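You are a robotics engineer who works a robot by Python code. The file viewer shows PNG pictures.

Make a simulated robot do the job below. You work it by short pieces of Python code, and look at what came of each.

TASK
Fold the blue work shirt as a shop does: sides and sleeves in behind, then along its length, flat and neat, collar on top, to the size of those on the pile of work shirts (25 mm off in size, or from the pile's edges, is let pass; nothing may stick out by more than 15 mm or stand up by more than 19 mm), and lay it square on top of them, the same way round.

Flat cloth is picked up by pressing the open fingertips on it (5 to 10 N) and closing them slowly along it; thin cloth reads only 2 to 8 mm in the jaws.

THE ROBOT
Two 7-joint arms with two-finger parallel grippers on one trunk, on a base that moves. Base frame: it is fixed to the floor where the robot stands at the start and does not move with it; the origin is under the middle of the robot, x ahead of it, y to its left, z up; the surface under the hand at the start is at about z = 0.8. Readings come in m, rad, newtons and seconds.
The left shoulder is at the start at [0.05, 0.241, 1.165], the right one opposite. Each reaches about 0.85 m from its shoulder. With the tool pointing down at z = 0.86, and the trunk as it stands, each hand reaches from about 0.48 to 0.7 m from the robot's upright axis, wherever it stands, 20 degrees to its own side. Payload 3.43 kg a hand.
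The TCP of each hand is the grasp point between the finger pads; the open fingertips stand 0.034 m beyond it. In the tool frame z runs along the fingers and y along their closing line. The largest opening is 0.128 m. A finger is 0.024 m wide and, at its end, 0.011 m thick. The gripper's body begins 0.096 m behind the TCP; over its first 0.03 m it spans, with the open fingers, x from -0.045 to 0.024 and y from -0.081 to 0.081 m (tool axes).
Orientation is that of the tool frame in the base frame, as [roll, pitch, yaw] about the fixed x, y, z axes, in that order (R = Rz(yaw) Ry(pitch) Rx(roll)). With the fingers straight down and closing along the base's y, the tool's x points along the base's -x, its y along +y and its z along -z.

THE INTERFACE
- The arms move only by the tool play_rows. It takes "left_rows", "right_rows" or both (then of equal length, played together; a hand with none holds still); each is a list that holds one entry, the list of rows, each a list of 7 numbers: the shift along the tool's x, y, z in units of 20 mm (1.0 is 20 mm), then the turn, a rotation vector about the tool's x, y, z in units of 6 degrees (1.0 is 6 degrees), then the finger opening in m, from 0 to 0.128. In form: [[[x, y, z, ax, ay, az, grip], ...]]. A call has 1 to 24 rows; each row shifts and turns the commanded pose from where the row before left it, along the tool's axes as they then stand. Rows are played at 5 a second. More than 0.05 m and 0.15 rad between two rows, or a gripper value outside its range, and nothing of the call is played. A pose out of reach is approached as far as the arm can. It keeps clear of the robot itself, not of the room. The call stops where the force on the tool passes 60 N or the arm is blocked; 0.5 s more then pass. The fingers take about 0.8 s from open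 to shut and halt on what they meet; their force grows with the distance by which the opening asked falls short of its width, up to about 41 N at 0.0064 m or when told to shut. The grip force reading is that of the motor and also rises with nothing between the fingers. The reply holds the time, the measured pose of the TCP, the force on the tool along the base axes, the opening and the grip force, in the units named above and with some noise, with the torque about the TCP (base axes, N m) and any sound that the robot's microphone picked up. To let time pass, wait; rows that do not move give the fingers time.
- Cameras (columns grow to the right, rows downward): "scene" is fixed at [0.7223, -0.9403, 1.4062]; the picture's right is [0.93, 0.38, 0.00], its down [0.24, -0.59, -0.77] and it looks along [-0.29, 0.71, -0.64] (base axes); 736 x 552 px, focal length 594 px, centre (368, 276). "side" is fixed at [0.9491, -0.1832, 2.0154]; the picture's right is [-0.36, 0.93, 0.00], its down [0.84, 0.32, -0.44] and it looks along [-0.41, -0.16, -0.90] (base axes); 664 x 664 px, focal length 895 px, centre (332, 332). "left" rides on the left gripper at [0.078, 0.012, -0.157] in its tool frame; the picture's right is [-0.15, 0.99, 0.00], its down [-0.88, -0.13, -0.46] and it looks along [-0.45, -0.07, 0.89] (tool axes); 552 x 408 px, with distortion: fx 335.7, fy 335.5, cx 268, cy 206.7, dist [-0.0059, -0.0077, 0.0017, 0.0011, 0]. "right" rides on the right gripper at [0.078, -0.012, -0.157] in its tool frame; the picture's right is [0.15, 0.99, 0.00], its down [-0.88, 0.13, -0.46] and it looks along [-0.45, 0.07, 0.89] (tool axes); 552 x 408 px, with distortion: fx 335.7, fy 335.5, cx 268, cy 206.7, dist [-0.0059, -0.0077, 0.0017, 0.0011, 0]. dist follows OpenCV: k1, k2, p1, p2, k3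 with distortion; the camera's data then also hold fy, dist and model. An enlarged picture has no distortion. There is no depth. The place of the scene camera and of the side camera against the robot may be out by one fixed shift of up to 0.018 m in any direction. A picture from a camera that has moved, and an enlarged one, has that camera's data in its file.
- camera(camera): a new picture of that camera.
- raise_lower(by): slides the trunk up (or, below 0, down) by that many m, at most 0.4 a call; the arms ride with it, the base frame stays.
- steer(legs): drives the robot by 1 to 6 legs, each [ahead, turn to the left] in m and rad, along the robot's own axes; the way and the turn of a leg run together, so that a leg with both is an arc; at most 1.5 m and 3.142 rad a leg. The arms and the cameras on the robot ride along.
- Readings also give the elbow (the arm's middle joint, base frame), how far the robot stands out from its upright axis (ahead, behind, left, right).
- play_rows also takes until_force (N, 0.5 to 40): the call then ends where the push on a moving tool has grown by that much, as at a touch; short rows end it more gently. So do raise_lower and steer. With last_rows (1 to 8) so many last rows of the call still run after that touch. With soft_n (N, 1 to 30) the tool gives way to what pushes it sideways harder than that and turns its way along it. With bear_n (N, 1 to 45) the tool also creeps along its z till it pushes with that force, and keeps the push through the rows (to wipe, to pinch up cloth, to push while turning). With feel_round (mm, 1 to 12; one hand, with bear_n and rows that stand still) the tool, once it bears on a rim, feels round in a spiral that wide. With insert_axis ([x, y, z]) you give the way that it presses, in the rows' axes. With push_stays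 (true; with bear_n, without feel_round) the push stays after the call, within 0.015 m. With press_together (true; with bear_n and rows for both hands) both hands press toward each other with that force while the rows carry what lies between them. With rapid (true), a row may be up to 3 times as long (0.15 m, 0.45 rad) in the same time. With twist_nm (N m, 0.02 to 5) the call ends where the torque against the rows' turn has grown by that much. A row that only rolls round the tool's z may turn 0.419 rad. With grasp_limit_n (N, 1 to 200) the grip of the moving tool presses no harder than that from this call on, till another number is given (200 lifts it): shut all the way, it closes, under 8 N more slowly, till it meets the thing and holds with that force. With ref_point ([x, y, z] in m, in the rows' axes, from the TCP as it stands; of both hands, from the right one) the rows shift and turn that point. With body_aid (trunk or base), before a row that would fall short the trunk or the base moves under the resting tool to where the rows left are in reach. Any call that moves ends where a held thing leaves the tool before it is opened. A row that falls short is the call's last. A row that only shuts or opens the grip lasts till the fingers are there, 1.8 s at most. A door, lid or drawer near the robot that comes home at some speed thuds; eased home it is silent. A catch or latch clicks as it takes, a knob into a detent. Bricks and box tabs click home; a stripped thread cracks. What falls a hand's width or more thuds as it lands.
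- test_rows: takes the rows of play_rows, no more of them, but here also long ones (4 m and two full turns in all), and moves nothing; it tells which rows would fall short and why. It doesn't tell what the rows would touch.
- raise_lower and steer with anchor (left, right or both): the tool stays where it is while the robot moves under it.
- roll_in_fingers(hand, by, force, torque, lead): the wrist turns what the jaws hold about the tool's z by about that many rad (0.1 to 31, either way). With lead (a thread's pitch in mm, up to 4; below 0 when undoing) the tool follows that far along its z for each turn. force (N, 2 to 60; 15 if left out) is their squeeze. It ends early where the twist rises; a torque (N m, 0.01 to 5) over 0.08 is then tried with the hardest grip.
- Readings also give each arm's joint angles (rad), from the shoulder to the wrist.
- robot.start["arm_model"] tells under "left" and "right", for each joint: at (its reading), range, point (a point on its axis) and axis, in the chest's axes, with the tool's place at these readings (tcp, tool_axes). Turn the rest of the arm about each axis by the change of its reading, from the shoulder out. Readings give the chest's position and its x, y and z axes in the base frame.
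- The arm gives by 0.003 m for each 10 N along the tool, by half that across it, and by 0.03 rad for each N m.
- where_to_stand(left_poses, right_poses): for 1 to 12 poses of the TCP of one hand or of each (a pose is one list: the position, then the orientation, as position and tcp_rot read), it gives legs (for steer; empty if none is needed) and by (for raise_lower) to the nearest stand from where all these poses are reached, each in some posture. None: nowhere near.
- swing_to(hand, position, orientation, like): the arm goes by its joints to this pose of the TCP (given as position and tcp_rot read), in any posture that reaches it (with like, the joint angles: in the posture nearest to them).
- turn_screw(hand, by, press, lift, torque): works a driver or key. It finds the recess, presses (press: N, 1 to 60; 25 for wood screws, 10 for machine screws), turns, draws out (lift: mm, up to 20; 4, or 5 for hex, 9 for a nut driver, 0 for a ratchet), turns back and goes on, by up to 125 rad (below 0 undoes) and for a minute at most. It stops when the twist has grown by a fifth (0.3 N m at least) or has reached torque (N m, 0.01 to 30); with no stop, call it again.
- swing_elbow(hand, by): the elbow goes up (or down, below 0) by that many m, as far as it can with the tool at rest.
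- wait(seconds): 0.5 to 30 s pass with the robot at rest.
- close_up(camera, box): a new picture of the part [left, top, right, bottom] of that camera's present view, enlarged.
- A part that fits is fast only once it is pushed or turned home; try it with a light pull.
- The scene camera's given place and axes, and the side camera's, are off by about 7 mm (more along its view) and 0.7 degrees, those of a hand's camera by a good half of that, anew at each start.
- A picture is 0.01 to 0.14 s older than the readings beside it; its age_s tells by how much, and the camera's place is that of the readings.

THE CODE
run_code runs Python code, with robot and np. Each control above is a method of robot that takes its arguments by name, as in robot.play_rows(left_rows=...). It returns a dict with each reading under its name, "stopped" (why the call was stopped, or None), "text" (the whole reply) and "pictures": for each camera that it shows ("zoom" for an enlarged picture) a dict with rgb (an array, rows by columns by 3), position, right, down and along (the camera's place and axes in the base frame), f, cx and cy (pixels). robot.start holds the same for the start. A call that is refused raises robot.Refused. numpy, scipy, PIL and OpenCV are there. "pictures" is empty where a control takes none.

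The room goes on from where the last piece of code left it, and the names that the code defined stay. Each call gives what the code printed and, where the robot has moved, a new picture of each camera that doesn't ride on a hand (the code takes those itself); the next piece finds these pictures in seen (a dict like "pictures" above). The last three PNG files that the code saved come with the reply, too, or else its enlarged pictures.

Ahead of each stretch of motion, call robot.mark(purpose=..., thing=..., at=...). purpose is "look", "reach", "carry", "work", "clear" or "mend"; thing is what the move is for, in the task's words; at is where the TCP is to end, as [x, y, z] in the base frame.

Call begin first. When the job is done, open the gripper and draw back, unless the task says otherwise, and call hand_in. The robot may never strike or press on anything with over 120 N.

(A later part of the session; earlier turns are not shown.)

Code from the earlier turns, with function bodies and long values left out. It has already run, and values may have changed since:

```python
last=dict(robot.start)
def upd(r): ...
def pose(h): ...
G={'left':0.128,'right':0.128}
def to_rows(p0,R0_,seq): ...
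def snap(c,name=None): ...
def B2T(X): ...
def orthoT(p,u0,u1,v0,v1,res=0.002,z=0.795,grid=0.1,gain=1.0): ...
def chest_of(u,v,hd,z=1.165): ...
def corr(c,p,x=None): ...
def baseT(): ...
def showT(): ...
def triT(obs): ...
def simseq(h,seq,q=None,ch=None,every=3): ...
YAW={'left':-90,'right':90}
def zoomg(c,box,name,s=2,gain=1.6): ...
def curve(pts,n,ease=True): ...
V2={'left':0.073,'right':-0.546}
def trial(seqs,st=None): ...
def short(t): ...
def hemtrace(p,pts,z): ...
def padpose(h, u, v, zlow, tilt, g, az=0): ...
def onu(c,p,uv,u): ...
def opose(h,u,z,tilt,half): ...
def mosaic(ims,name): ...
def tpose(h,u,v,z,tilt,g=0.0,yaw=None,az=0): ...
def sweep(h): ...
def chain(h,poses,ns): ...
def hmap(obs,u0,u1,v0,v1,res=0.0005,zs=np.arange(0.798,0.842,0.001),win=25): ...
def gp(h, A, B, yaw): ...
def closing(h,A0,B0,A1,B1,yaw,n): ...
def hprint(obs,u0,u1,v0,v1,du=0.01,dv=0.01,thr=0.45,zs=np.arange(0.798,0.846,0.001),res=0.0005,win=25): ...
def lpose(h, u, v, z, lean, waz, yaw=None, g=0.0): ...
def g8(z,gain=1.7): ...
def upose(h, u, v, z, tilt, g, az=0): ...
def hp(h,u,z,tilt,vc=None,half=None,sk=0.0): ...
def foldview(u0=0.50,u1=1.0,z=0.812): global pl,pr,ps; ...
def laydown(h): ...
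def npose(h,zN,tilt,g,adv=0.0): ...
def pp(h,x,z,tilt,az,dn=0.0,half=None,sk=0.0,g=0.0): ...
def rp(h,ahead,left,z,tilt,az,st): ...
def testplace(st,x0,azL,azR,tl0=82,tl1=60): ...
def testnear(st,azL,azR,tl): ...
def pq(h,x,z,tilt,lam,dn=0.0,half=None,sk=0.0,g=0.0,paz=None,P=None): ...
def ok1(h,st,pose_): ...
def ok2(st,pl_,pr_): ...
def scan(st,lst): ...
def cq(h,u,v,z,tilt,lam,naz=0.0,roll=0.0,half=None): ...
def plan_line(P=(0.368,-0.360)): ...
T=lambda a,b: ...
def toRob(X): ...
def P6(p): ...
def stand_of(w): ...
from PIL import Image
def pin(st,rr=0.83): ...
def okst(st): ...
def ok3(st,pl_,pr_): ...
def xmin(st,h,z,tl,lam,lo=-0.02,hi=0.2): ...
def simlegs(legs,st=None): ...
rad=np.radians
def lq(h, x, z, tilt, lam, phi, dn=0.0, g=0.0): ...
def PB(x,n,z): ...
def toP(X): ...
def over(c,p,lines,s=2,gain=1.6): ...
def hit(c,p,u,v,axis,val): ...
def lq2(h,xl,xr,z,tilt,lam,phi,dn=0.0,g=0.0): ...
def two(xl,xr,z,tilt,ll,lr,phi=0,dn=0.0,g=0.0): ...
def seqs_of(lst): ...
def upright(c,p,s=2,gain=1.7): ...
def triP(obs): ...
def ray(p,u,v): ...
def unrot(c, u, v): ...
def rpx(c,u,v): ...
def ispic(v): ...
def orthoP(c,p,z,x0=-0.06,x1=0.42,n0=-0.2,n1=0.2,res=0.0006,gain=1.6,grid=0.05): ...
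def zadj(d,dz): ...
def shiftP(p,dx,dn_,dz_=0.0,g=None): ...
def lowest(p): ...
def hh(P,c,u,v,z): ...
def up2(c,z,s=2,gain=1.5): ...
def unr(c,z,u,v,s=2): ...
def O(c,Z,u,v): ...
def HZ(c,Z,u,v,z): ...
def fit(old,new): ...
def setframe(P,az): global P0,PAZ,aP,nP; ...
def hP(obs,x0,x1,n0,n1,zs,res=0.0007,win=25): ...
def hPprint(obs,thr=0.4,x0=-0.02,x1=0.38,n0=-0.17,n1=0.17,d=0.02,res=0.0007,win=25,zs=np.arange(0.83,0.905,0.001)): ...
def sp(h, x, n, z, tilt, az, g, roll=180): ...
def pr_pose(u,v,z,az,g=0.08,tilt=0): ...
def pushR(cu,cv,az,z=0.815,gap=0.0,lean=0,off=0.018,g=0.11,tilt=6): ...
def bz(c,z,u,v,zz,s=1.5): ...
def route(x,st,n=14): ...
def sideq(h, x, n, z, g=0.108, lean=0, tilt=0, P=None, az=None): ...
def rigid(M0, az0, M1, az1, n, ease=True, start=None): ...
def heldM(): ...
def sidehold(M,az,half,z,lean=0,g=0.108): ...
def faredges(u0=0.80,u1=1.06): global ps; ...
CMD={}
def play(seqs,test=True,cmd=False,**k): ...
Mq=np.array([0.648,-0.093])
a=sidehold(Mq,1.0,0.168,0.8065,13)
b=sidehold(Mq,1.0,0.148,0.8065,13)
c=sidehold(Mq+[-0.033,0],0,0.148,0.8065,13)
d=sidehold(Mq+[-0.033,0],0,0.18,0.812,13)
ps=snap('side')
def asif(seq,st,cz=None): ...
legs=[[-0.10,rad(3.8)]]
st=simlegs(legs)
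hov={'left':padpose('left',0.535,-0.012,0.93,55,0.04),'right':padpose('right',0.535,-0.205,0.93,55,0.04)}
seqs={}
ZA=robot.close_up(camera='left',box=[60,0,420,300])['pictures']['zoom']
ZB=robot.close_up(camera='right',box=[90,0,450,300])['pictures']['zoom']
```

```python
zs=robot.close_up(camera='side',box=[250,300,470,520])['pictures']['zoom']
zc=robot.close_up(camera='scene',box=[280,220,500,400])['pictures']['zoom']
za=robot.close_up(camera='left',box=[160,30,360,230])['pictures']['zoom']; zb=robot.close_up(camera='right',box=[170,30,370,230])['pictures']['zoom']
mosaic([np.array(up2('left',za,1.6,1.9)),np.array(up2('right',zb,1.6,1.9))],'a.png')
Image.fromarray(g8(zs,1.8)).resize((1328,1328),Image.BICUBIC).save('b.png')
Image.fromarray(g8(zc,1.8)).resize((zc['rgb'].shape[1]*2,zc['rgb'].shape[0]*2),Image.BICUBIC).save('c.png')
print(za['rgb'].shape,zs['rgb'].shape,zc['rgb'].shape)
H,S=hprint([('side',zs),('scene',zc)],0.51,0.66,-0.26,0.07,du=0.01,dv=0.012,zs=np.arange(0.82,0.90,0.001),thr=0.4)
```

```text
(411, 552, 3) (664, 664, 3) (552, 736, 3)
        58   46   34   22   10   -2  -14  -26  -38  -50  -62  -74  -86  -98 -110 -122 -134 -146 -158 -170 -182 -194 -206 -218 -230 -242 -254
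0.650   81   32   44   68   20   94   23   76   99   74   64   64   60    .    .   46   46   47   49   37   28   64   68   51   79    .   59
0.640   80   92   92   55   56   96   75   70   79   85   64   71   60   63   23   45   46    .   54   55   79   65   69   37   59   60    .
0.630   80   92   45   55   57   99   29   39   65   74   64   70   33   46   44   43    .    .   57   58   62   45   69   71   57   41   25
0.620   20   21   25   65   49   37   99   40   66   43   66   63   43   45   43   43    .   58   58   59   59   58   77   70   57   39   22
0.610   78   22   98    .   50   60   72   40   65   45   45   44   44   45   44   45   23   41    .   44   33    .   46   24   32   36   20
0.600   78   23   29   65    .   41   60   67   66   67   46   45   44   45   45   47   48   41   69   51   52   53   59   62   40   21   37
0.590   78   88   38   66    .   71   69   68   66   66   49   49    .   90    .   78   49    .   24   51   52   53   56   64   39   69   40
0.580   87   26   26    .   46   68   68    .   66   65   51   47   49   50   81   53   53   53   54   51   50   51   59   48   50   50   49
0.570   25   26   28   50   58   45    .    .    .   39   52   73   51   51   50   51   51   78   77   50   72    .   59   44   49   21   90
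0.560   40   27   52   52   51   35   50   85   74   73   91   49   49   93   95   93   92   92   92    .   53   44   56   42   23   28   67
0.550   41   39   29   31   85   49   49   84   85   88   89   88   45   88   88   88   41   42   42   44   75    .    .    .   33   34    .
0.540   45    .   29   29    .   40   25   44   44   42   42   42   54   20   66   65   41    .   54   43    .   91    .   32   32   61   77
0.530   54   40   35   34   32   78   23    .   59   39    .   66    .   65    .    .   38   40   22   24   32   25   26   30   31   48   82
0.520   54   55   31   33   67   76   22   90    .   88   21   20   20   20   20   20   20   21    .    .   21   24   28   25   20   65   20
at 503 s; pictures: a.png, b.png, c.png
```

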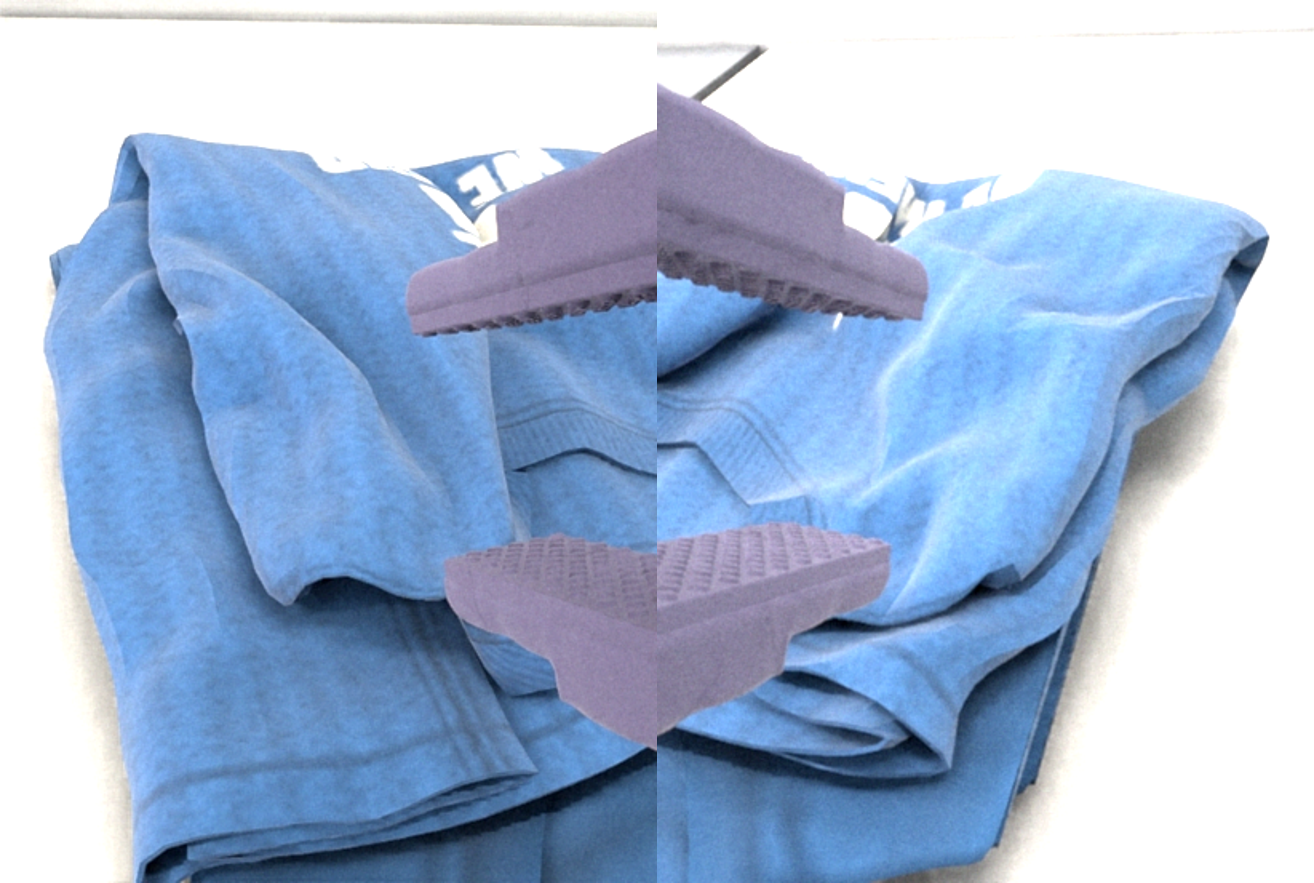

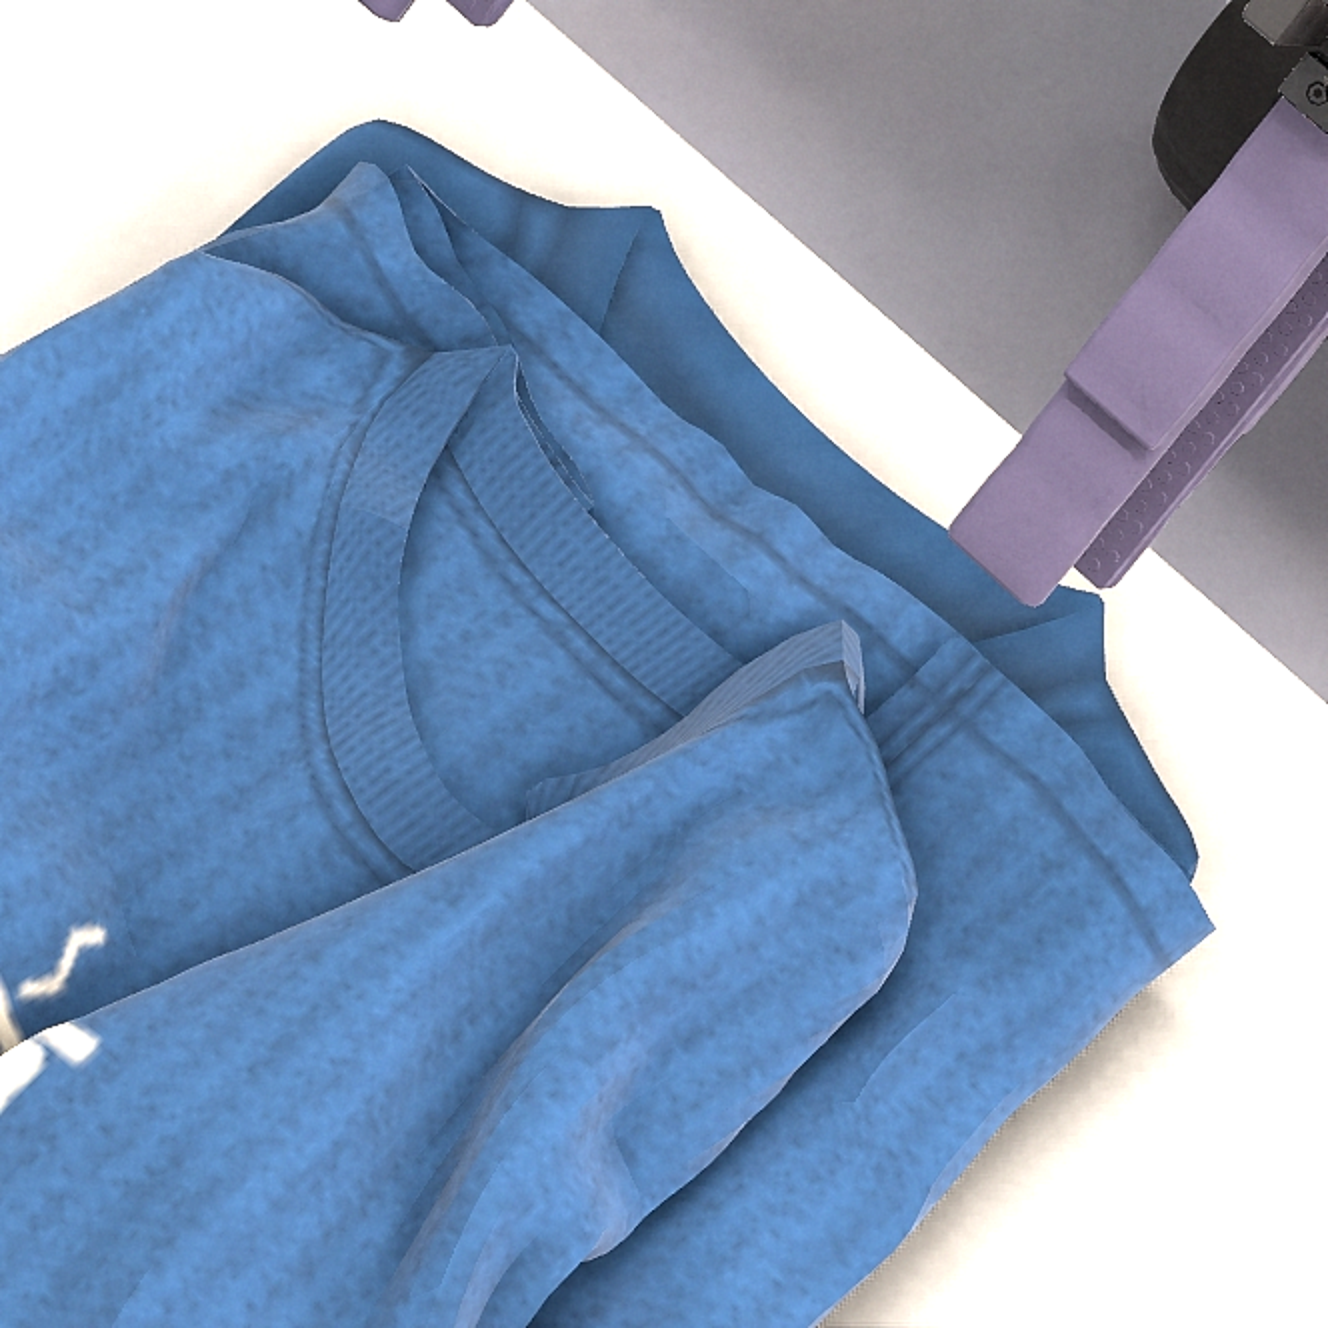

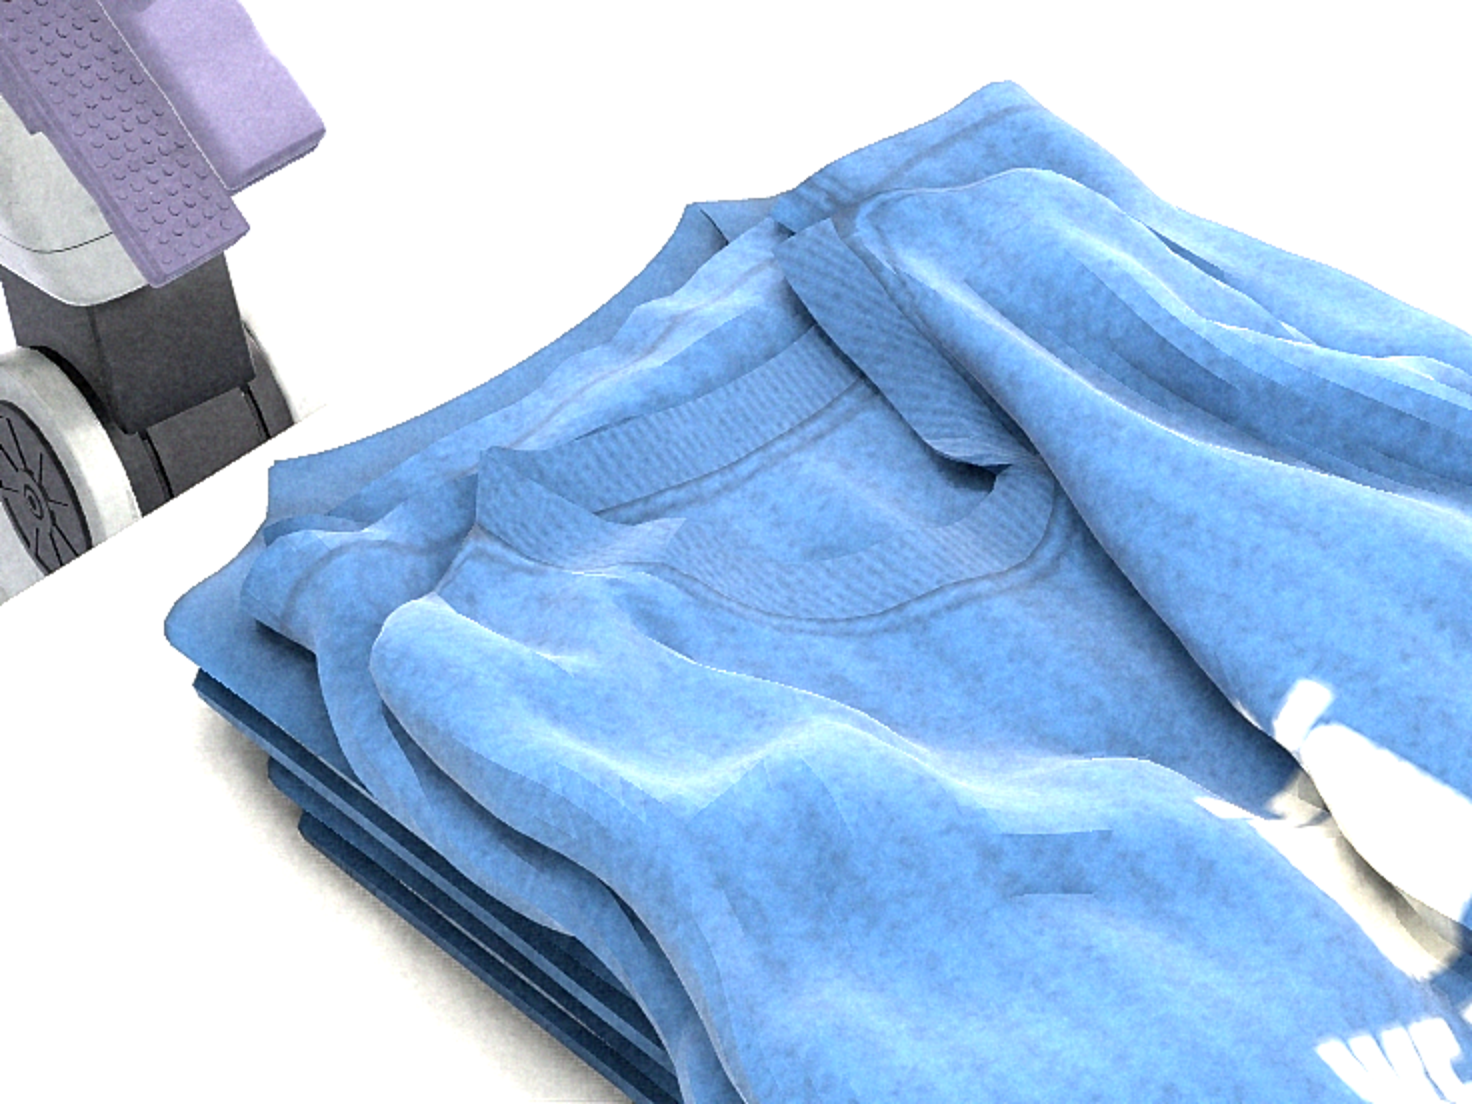

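```python
def oL(z,u,v,s): return ('left',z,*unr('left',z,u,v,s))
def oR(z,u,v,s): return ('right',z,*unr('right',z,u,v,s))
def oF(c,z,u,v,s): return (c,z,(u+.5)/s-.5,(v+.5)/s-.5)
print('L corner',triT([oL(za,285,603,1.6),oF('side',zs,880,990,2)]))
print('L edge top',triT([oL(za,335,575,1.6),oF('side',zs,915,895,2)]))
print('L flap corner',triT([oL(za,537,770,1.6),oF('side',zs,958,632,2)]))
print('L hem corner',triT([oF('scene',zc,1005,83,2),oF('side',zs,1213,929,2)]))
print('R corner',triT([oR(zb,1018-657,580,1.6),oF('side',zs,205,252,2)]))
print('R shoulder mid',triT([oR(zb,885-657,624,1.6),oF('side',zs,345,327,2)]))
print('R hem corner',triT([oR(zb,948-657,768,1.6),oF('side',zs,362,163,2)]))
print('R collar tip',triT([oF('scene',zc,488,448,2),oF('side',zs,512,347,2)]))
print('L collar tip',triT([oF('scene',zc,832,218,2),oF('side',zs,843,622,2)]))
print('pile tip R',triT([oF('scene',zc,273,462,2),oF('side',zs,658,209,2)]))
print('pile tip L',triT([oF('scene',zc,693,204,2),oF('side',zs,1102,598,2)]))
```

```text
L corner (array([0.6146, 0.0102, 0.8466]), [[-1.5, -5.1], [-3.2, -3.9]])
L edge top (array([0.5989, 0.0031, 0.8688]), [[-2.4, -8.5], [-4.8, -6.3]])
L flap corner (array([ 0.541 , -0.0329,  0.8505]), [[0.5, 1.7], [0.7, 1.0]])
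L hem corner (array([0.5458, 0.0532, 0.8419]), [[6.1, 3.2], [2.6, -7.8]])
R corner (array([ 0.6017, -0.2225,  0.8625]), [[0.4, 1.2], [-1.0, -0.6]])
R shoulder mid (array([ 0.588 , -0.1899,  0.8497]), [[0.6, 1.9], [-1.8, -0.7]])
R hem corner (array([ 0.5528, -0.2192,  0.8449]), [[-0.1, -0.4], [0.3, -0.1]])
R collar tip (array([ 0.5658, -0.155 ,  0.8569]), [[-0.8, -0.5], [-0.3, 0.7]])
L collar tip (array([ 0.5678, -0.0478,  0.8687]), [[-7.2, -4.3], [-3.0, 8.2]])
pile tip R (array([ 0.5017, -0.1683,  0.8197]), [[-0.2, -0.2], [-0.1, 0.1]])
pile tip L (array([ 0.4995, -0.0219,  0.8189]), [[-0.4, -0.3], [-0.2, 0.4]])
at 503 s; pictures: none, as the robot has not moved
```

```python
AZS={'left':-20,'right':10}; ST={'left':np.array([0.582,0.008]),'right':np.array([0.578,-0.214])}
def sc(h,d,z,g=0.045,tilt=58):
    a=rad(AZS[h]); q=ST[h]+d*np.array([np.cos(a),np.sin(a)])
    return padpose(h,q[0],q[1],z,tilt,g,AZS[h])
seqs={h:chain(h,[sc(h,-0.004,0.875),sc(h,0,0.8525),sc(h,0.022,0.8525)],[6,3,4]) for h in V2}
r=play(seqs); showT()
def hv(s=1.3,gain=1.9,name='a.png',box=(150,40,370,260)):
    global za,zb
    za=robot.close_up(camera='left',box=list(box))['pictures']['zoom']; zb=robot.close_up(camera='right',box=[box[0]+20,box[1],box[2]+20,box[3]])['pictures']['zoom']
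    mosaic([np.array(up2('left',za,s,gain)),np.array(up2('right',zb,s,gain))],name)
hv(1.5)
z=zoomg('scene',[280,220,500,400],'b.png',s=1.4,gain=1.8)
```

```text
t 506.2 stopped None base (np.float64(0.037), np.float64(-0.053), np.float64(-7.7)) chest z 1.2181 out [0.61, 0.28, 0.51, 0.48]
  left [0.5861 0.0066 0.8911] z [ 0.8  -0.29 -0.53] y [ 0.5  -0.18  0.85] F [-4.2  3.8  3.6] w 0.0461 gf 0.0 el [0.32 0.36 1.06] q [ 0.81  0.79 -1.38  2.01 -0.04 -1.03 -0.23]
  right [ 0.5823 -0.2126  0.89  ] z [ 0.84  0.15 -0.53] y [-0.52 -0.09 -0.85] F [-0.4  0.1  2.2] w 0.0439 gf 0.0 el [ 0.23 -0.5   1.07] q [ 0.94  0.67 -1.48  1.87  0.02 -0.94 -0.25]
at 506 s; pictures: scene, side, a.png, b.png
```

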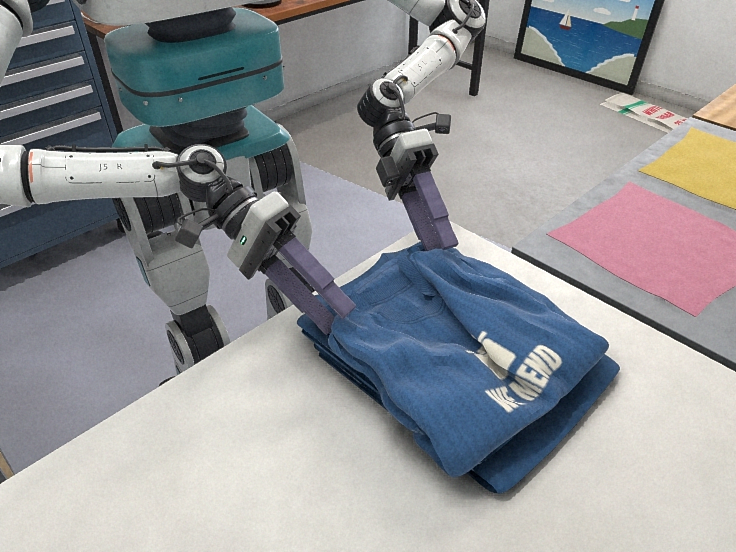

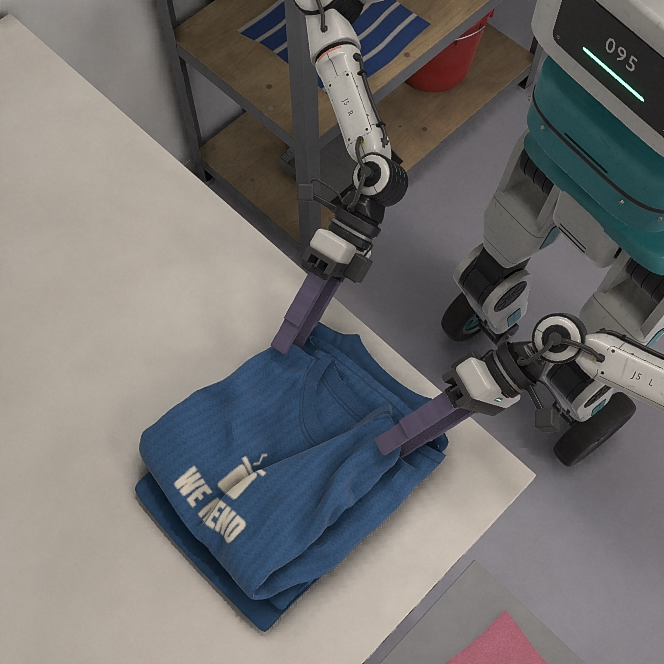

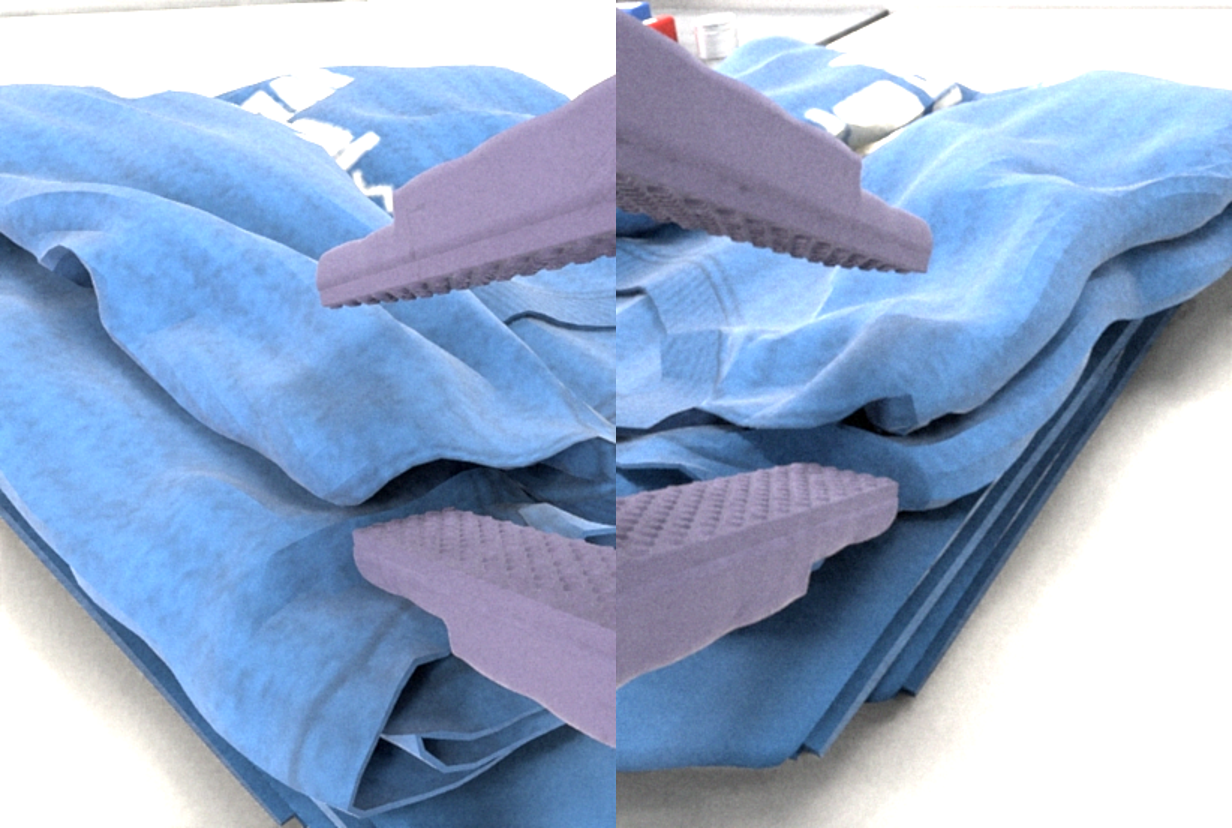

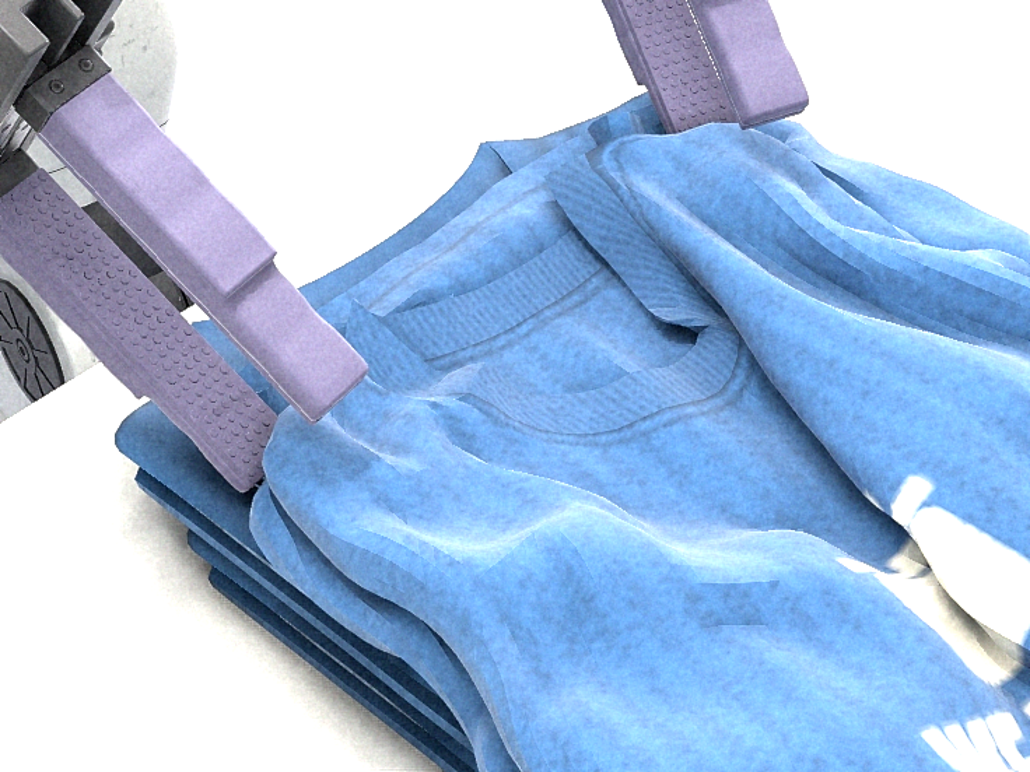

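```python
seqs={}
for h in V2:
    s=chain(h,[sc(h,0.012,0.8525,0.058,40),sc(h,0.010,0.8505,0.060,12)],[3,5])
    s+=[sc(h,0.010,0.8505,g,t) for g,t in[(0.052,12.5),(0.044,13),(0.036,14),(0.028,16)]]
    seqs[h]=s
r=play(seqs); showT()
hv(1.5)
z=zoomg('scene',[280,220,500,400],'b.png',s=1.4,gain=1.8)
```

```text
t 509.2 stopped None base (np.float64(0.037), np.float64(-0.053), np.float64(-7.7)) chest z 1.2178 out [0.62, 0.28, 0.46, 0.41]
  left [0.5955 0.0035 0.8862] z [ 0.26 -0.09 -0.96] y [ 0.9  -0.33  0.28] F [-0.1  1.8  2.8] w 0.0284 gf 0.1 el [0.39 0.29 1.12] q [ 1.18  0.56 -1.35  1.59  1.03 -1.38 -0.77]
  right [ 0.5917 -0.2121  0.8865] z [ 0.27  0.05 -0.96] y [-0.95 -0.17 -0.27] F [0.2 0.4 0.9] w 0.0281 gf 0.2 el [ 0.32 -0.44  1.14] q [ 1.29  0.39 -1.48  1.39  1.14 -1.29 -0.86]
at 509 s; pictures: scene, side, a.png, b.png
```

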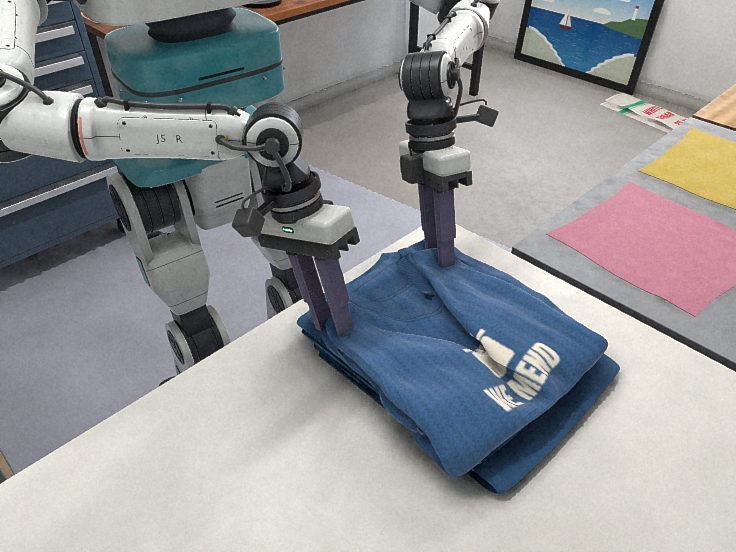

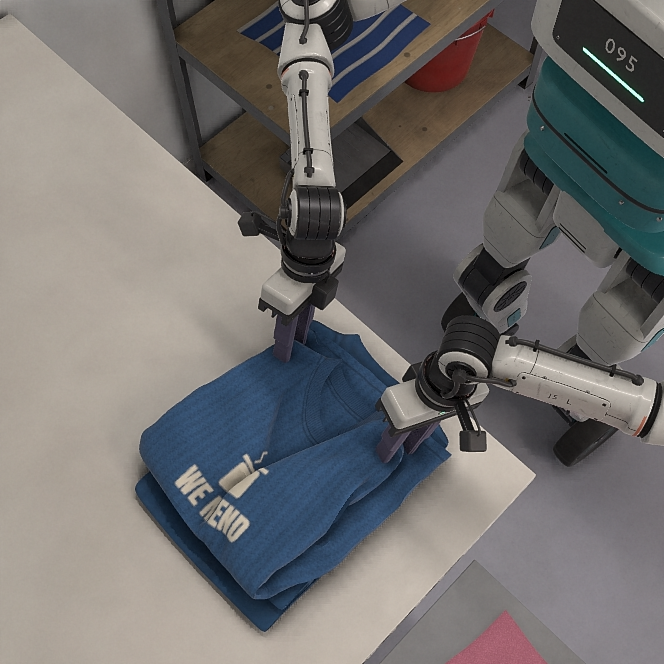

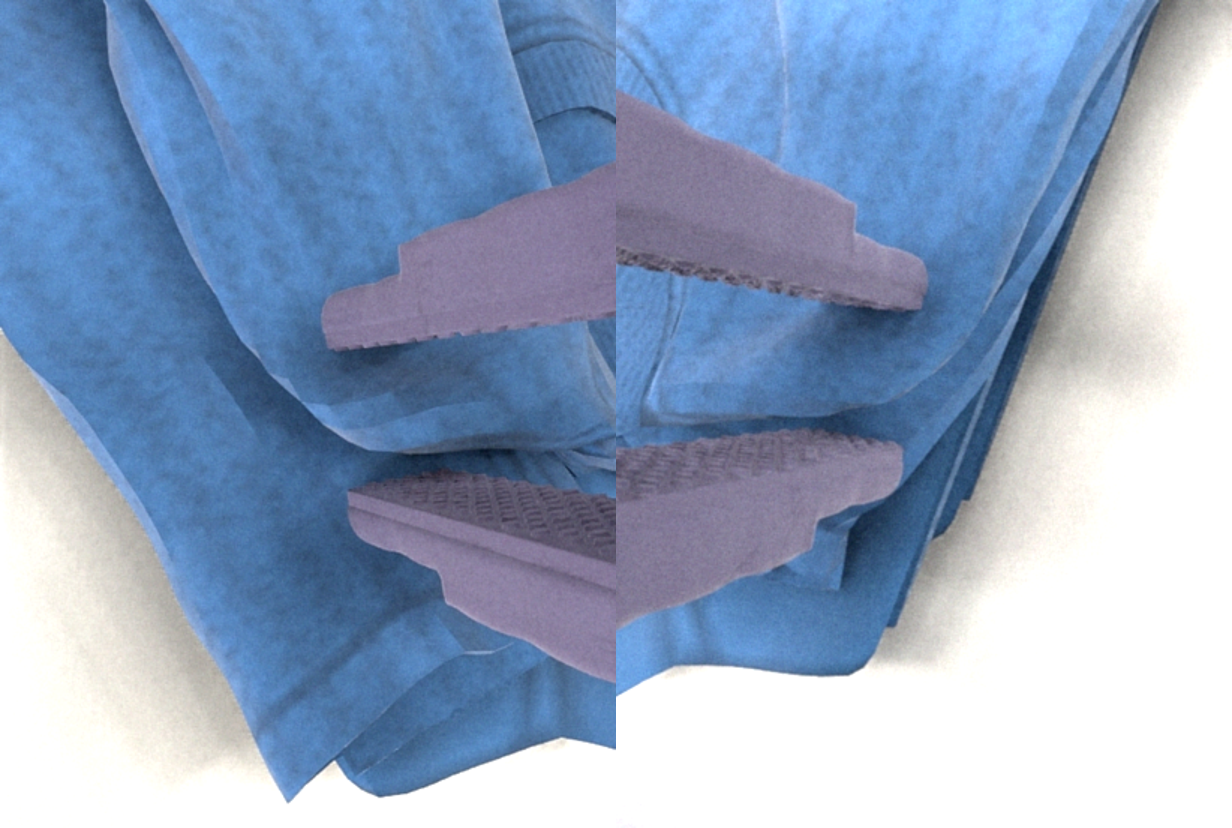

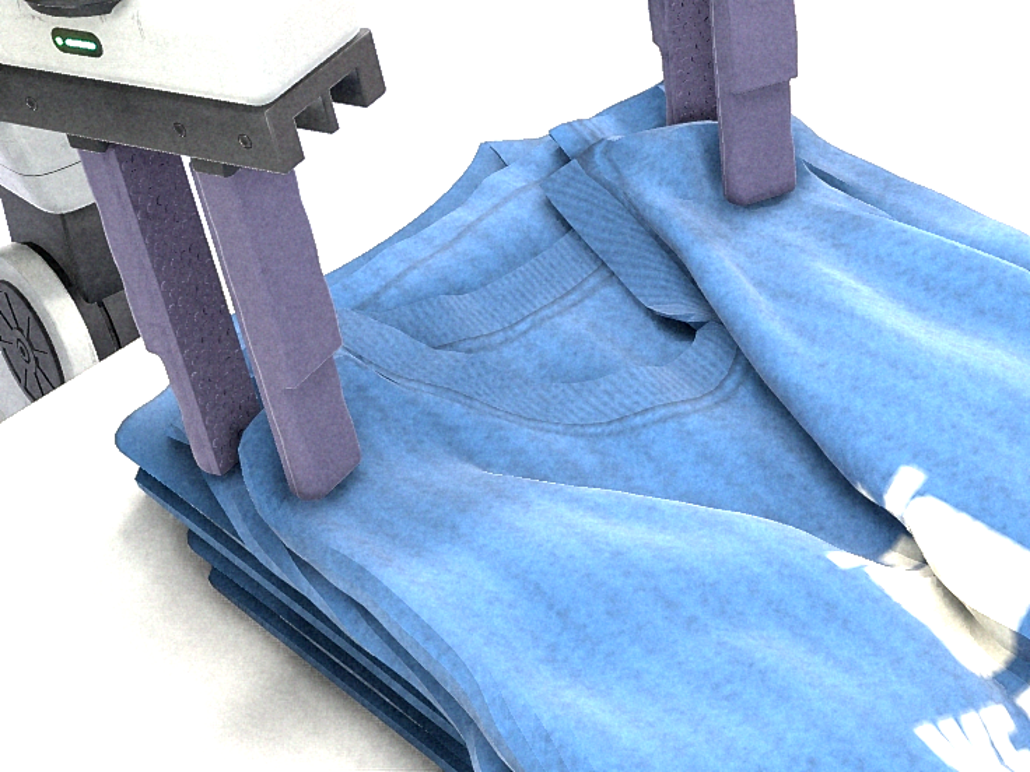

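```python
seqs={}
for h in V2:
    s=[sc(h,0.010,0.8505,g,t) for g,t in[(0.022,16),(0.016,17)]]
    p,R,_=sc(h,0.010,0.8512,0.008,17); s+=[(p,R,0.0)]*4
    seqs[h]=s
r=play(seqs); showT()
seqs={h:chain(h,[(*sc(h,0.004,0.895,0.006,27)[:2],0.0)],[4]) for h in V2}
r=play(seqs); showT()
hv(1.5,box=(110,20,390,300))
z=zoomg('scene',[280,190,500,400],'b.png',s=1.4,gain=1.8)
```

```text
t 510.9 stopped None base (np.float64(0.037), np.float64(-0.053), np.float64(-7.7)) chest z 1.2179 out [0.6, 0.28, 0.46, 0.42]
  left [0.5859 0.0058 0.8849] z [ 0.27 -0.1  -0.96] y [ 0.9  -0.33  0.29] F [1.3 3.  3.1] w 0.0029 gf 15.8 el [0.39 0.3  1.11] q [ 1.16  0.58 -1.35  1.65  1.01 -1.38 -0.74]
  right [ 0.5825 -0.2133  0.885 ] z [ 0.29  0.05 -0.95] y [-0.94 -0.17 -0.3 ] F [3.1 0.6 0.7] w 0.0034 gf 41.4 el [ 0.31 -0.45  1.14] q [ 1.28  0.43 -1.49  1.47  1.11 -1.28 -0.82]
t 512.2 stopped None base (np.float64(0.037), np.float64(-0.053), np.float64(-7.7)) chest z 1.2175 out [0.58, 0.28, 0.49, 0.45]
  left [0.5742 0.0114 0.927 ] z [ 0.42 -0.16 -0.89] y [ 0.84 -0.3   0.45] F [-0.5  0.9  0.8] w 0.0029 gf 15.0 el [0.37 0.33 1.13] q [ 1.18  0.7  -1.35  1.89  0.9  -1.36 -0.6 ]
  right [ 0.5698 -0.2157  0.9266] z [ 0.44  0.08 -0.89] y [-0.88 -0.16 -0.45] F [1.4 0.2 1.3] w 0.0034 gf 41.4 el [ 0.29 -0.48  1.15] q [ 1.31  0.56 -1.49  1.73  0.98 -1.25 -0.66]
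at 513 s; pictures: scene, side, a.png, b.png
```

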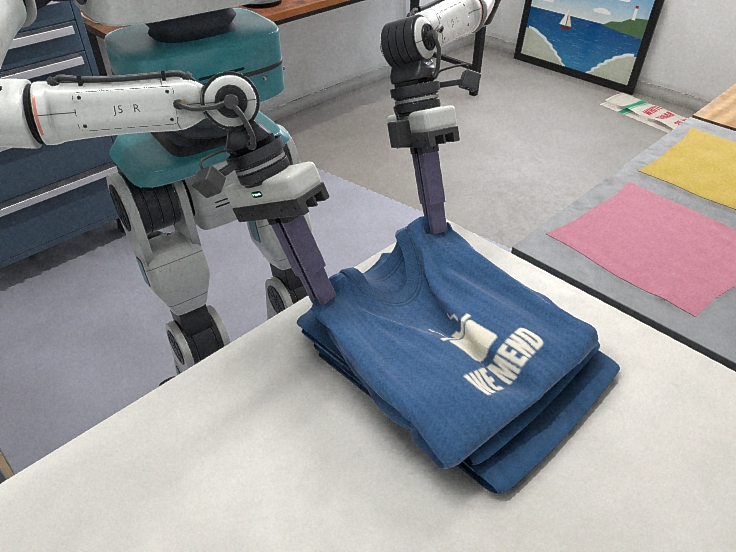

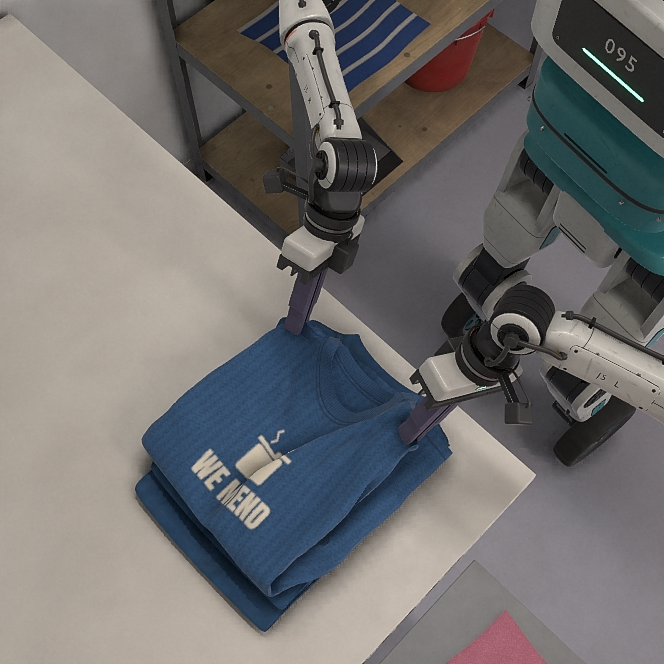

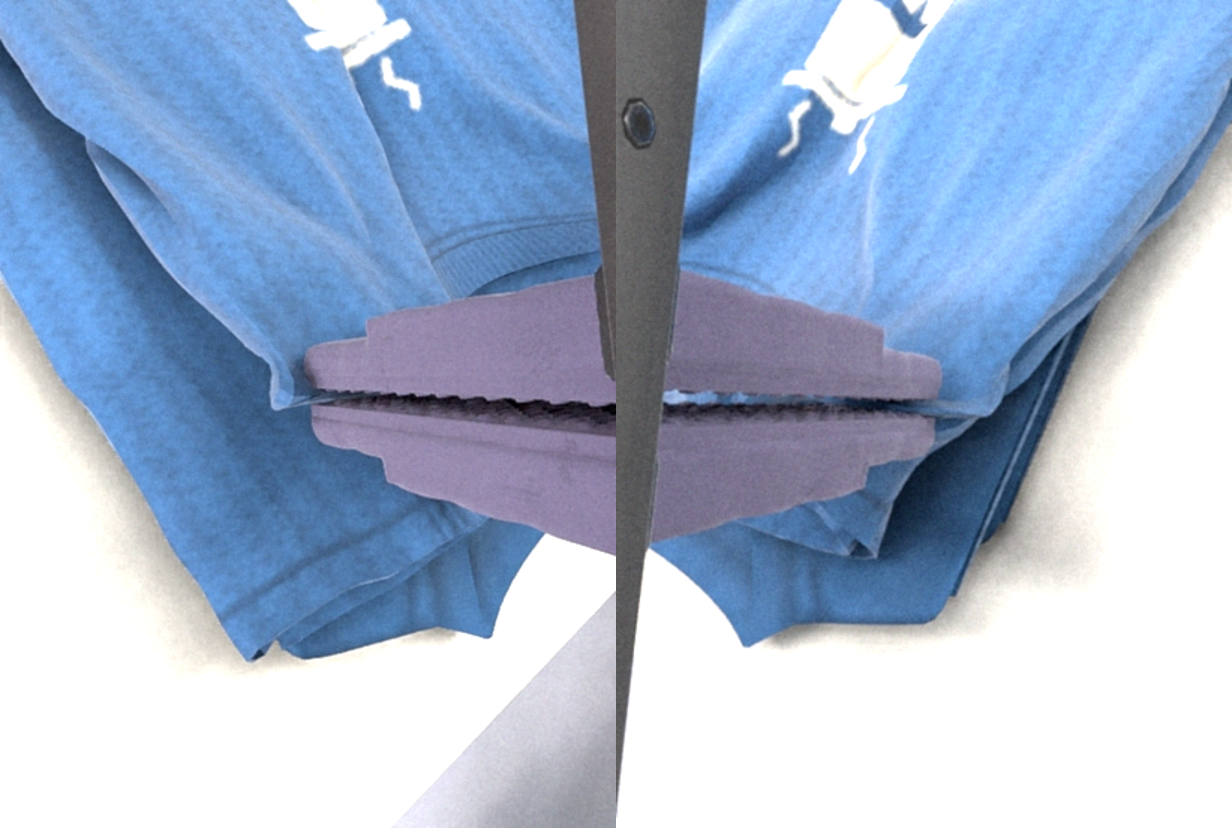

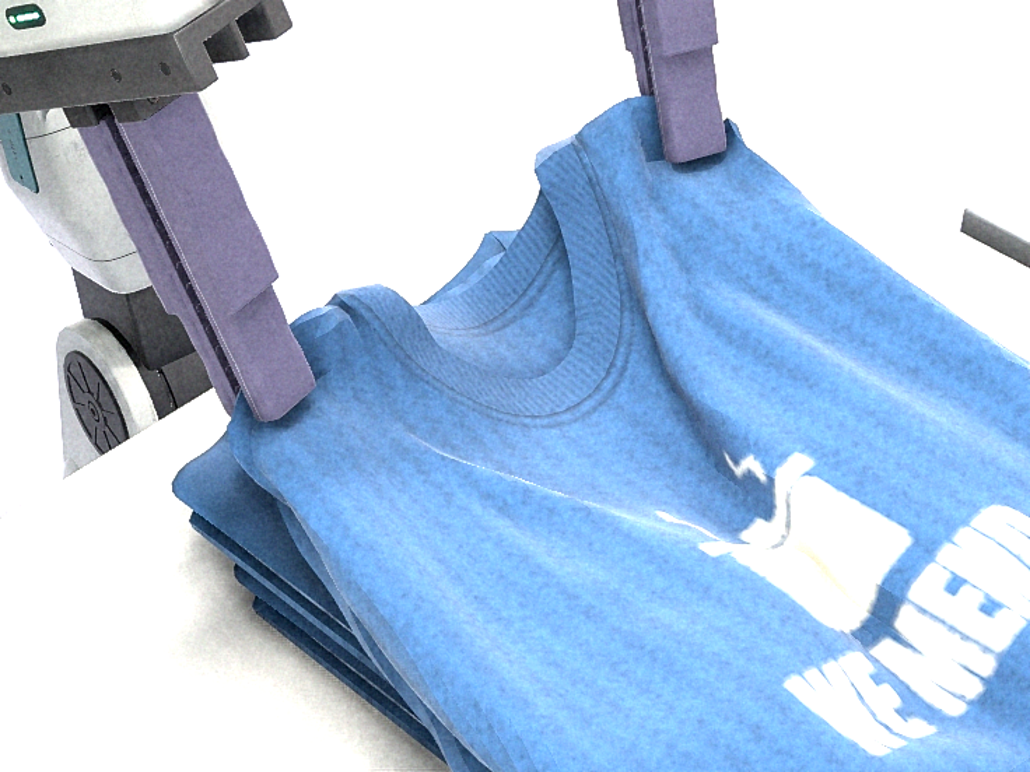

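```python
def bk(h,u,z,tilt,vc=-0.094,half=0.122,az=None,sk=0.0):
    sg=1 if h=='left' else -1; az=0 if az is None else az
    return tpose(h,u-sg*half*np.sin(rad(sk)),vc+sg*half,z,tilt,0.0,YAW[h]+az,az)
pts=[(0.588,0.897,27,0.110,-0.103,1),(0.60,0.98,32,0.120,-0.094,0.7),(0.64,1.07,36,0.122,-0.086,0.4),(0.705,1.135,38,0.122,-0.080,0.3)]
seqs={h:[bk(h,u,z,t,vc,hf,AZS[h]*k) for u,z,t,hf,vc,k in curve(pts,14)] for h in V2}
t=trial(seqs); print(short(t))
robot.mark(purpose='mend',thing='top half of the blue work shirt',at=bk('left',1.185,0.82,50)[0].tolist())
r=play(seqs); showT()
pl=snap('left'); pr=snap('right')
mosaic([np.array(up2('left',pl,1.5,1.7)),np.array(up2('right',pr,1.5,1.7))],'a.png')
```

```text
every row is in reach
t 515.9 stopped None base (np.float64(0.037), np.float64(-0.053), np.float64(-7.7)) chest z 1.219 out [0.7, 0.28, 0.47, 0.39]
  left [0.6834 0.0439 1.1619] z [ 0.62 -0.06 -0.79] y [ 0.78 -0.08  0.62] F [-2.1  1.7 -0.3] w 0.0029 gf 15.1 el [0.4  0.3  1.23] q [ 1.57  0.59 -1.16  1.59  1.01 -1.6  -0.67]
  right [ 0.6829 -0.2033  1.162 ] z [ 0.62  0.03 -0.79] y [-0.78 -0.04 -0.62] F [0.9 0.6 0.5] w 0.0034 gf 41.7 el [ 0.34 -0.41  1.25] q [ 1.67  0.31 -1.3   1.3   1.11 -1.41 -0.79]
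at 516 s; pictures: scene, side, a.png
```

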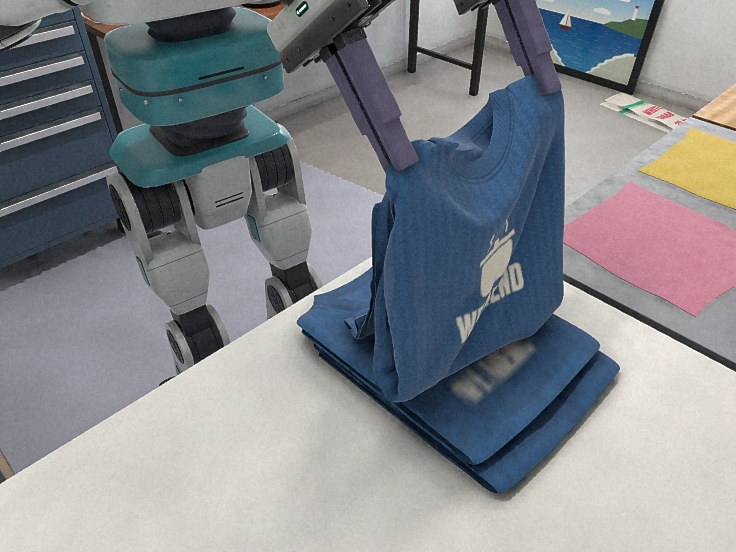

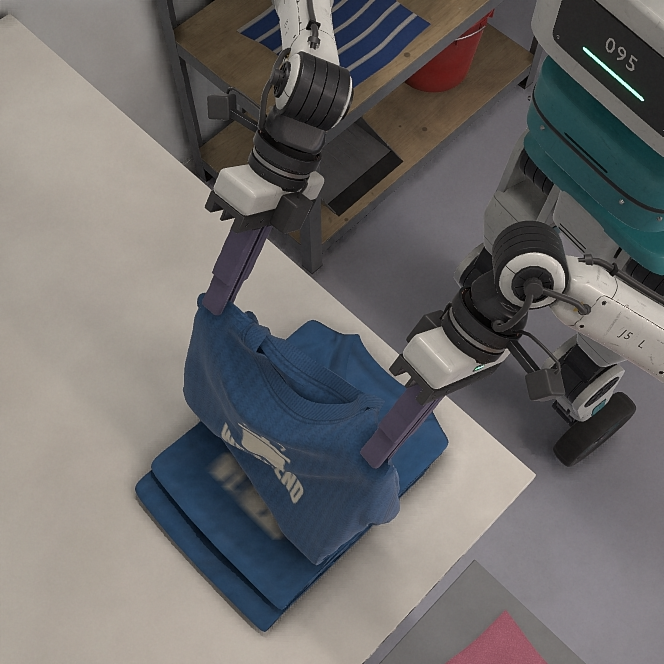

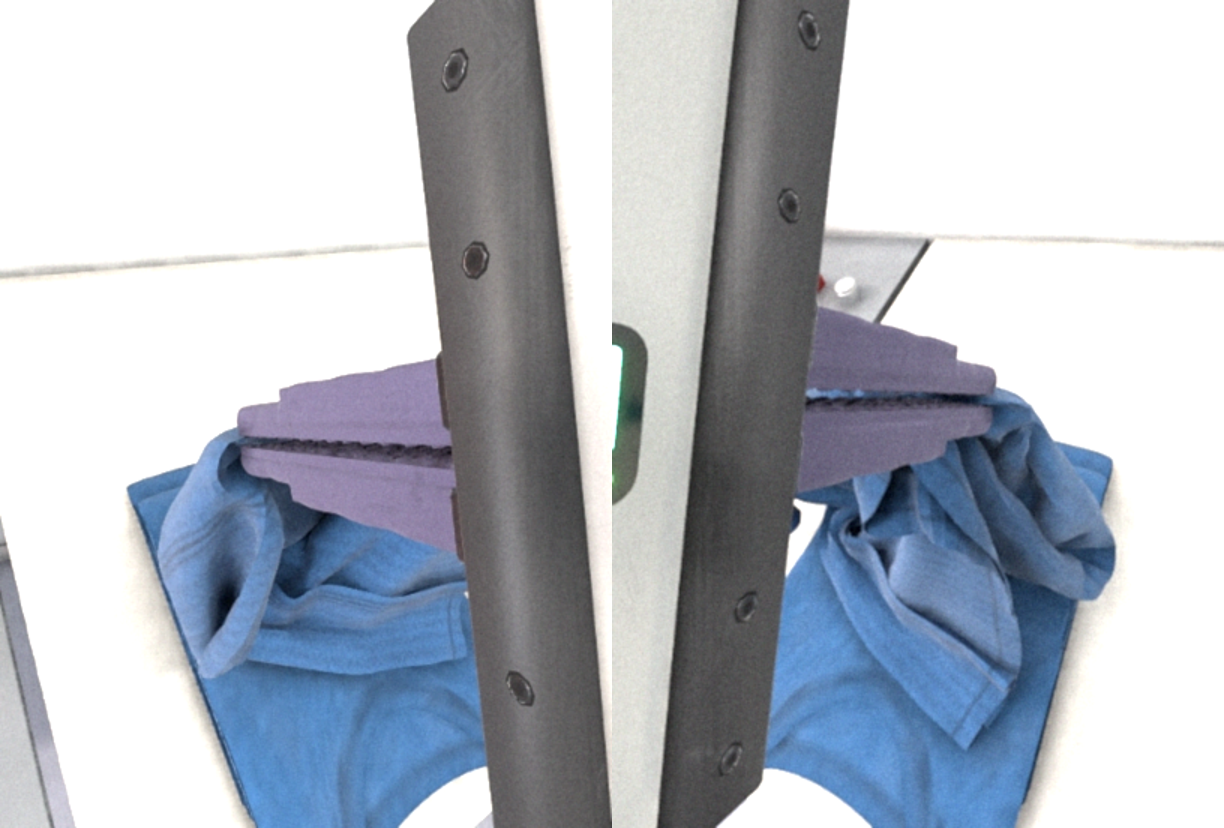

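```python
z=zoomg('scene',[300,70,620,470],'b.png',s=2,gain=2.2)
za=robot.close_up(camera='left',box=[150,150,400,408])['pictures']['zoom']; zb=robot.close_up(camera='right',box=[150,60,460,360])['pictures']['zoom']
mosaic([np.array(up2('left',za,1.6,2.0)),np.array(up2('right',zb,1.6,2.0))],'a.png')
z=zoomg('side',[150,270,450,600],'c.png',s=1.5,gain=2.2)
```

```text
at 518 s; pictures: b.png, a.png, c.png
```

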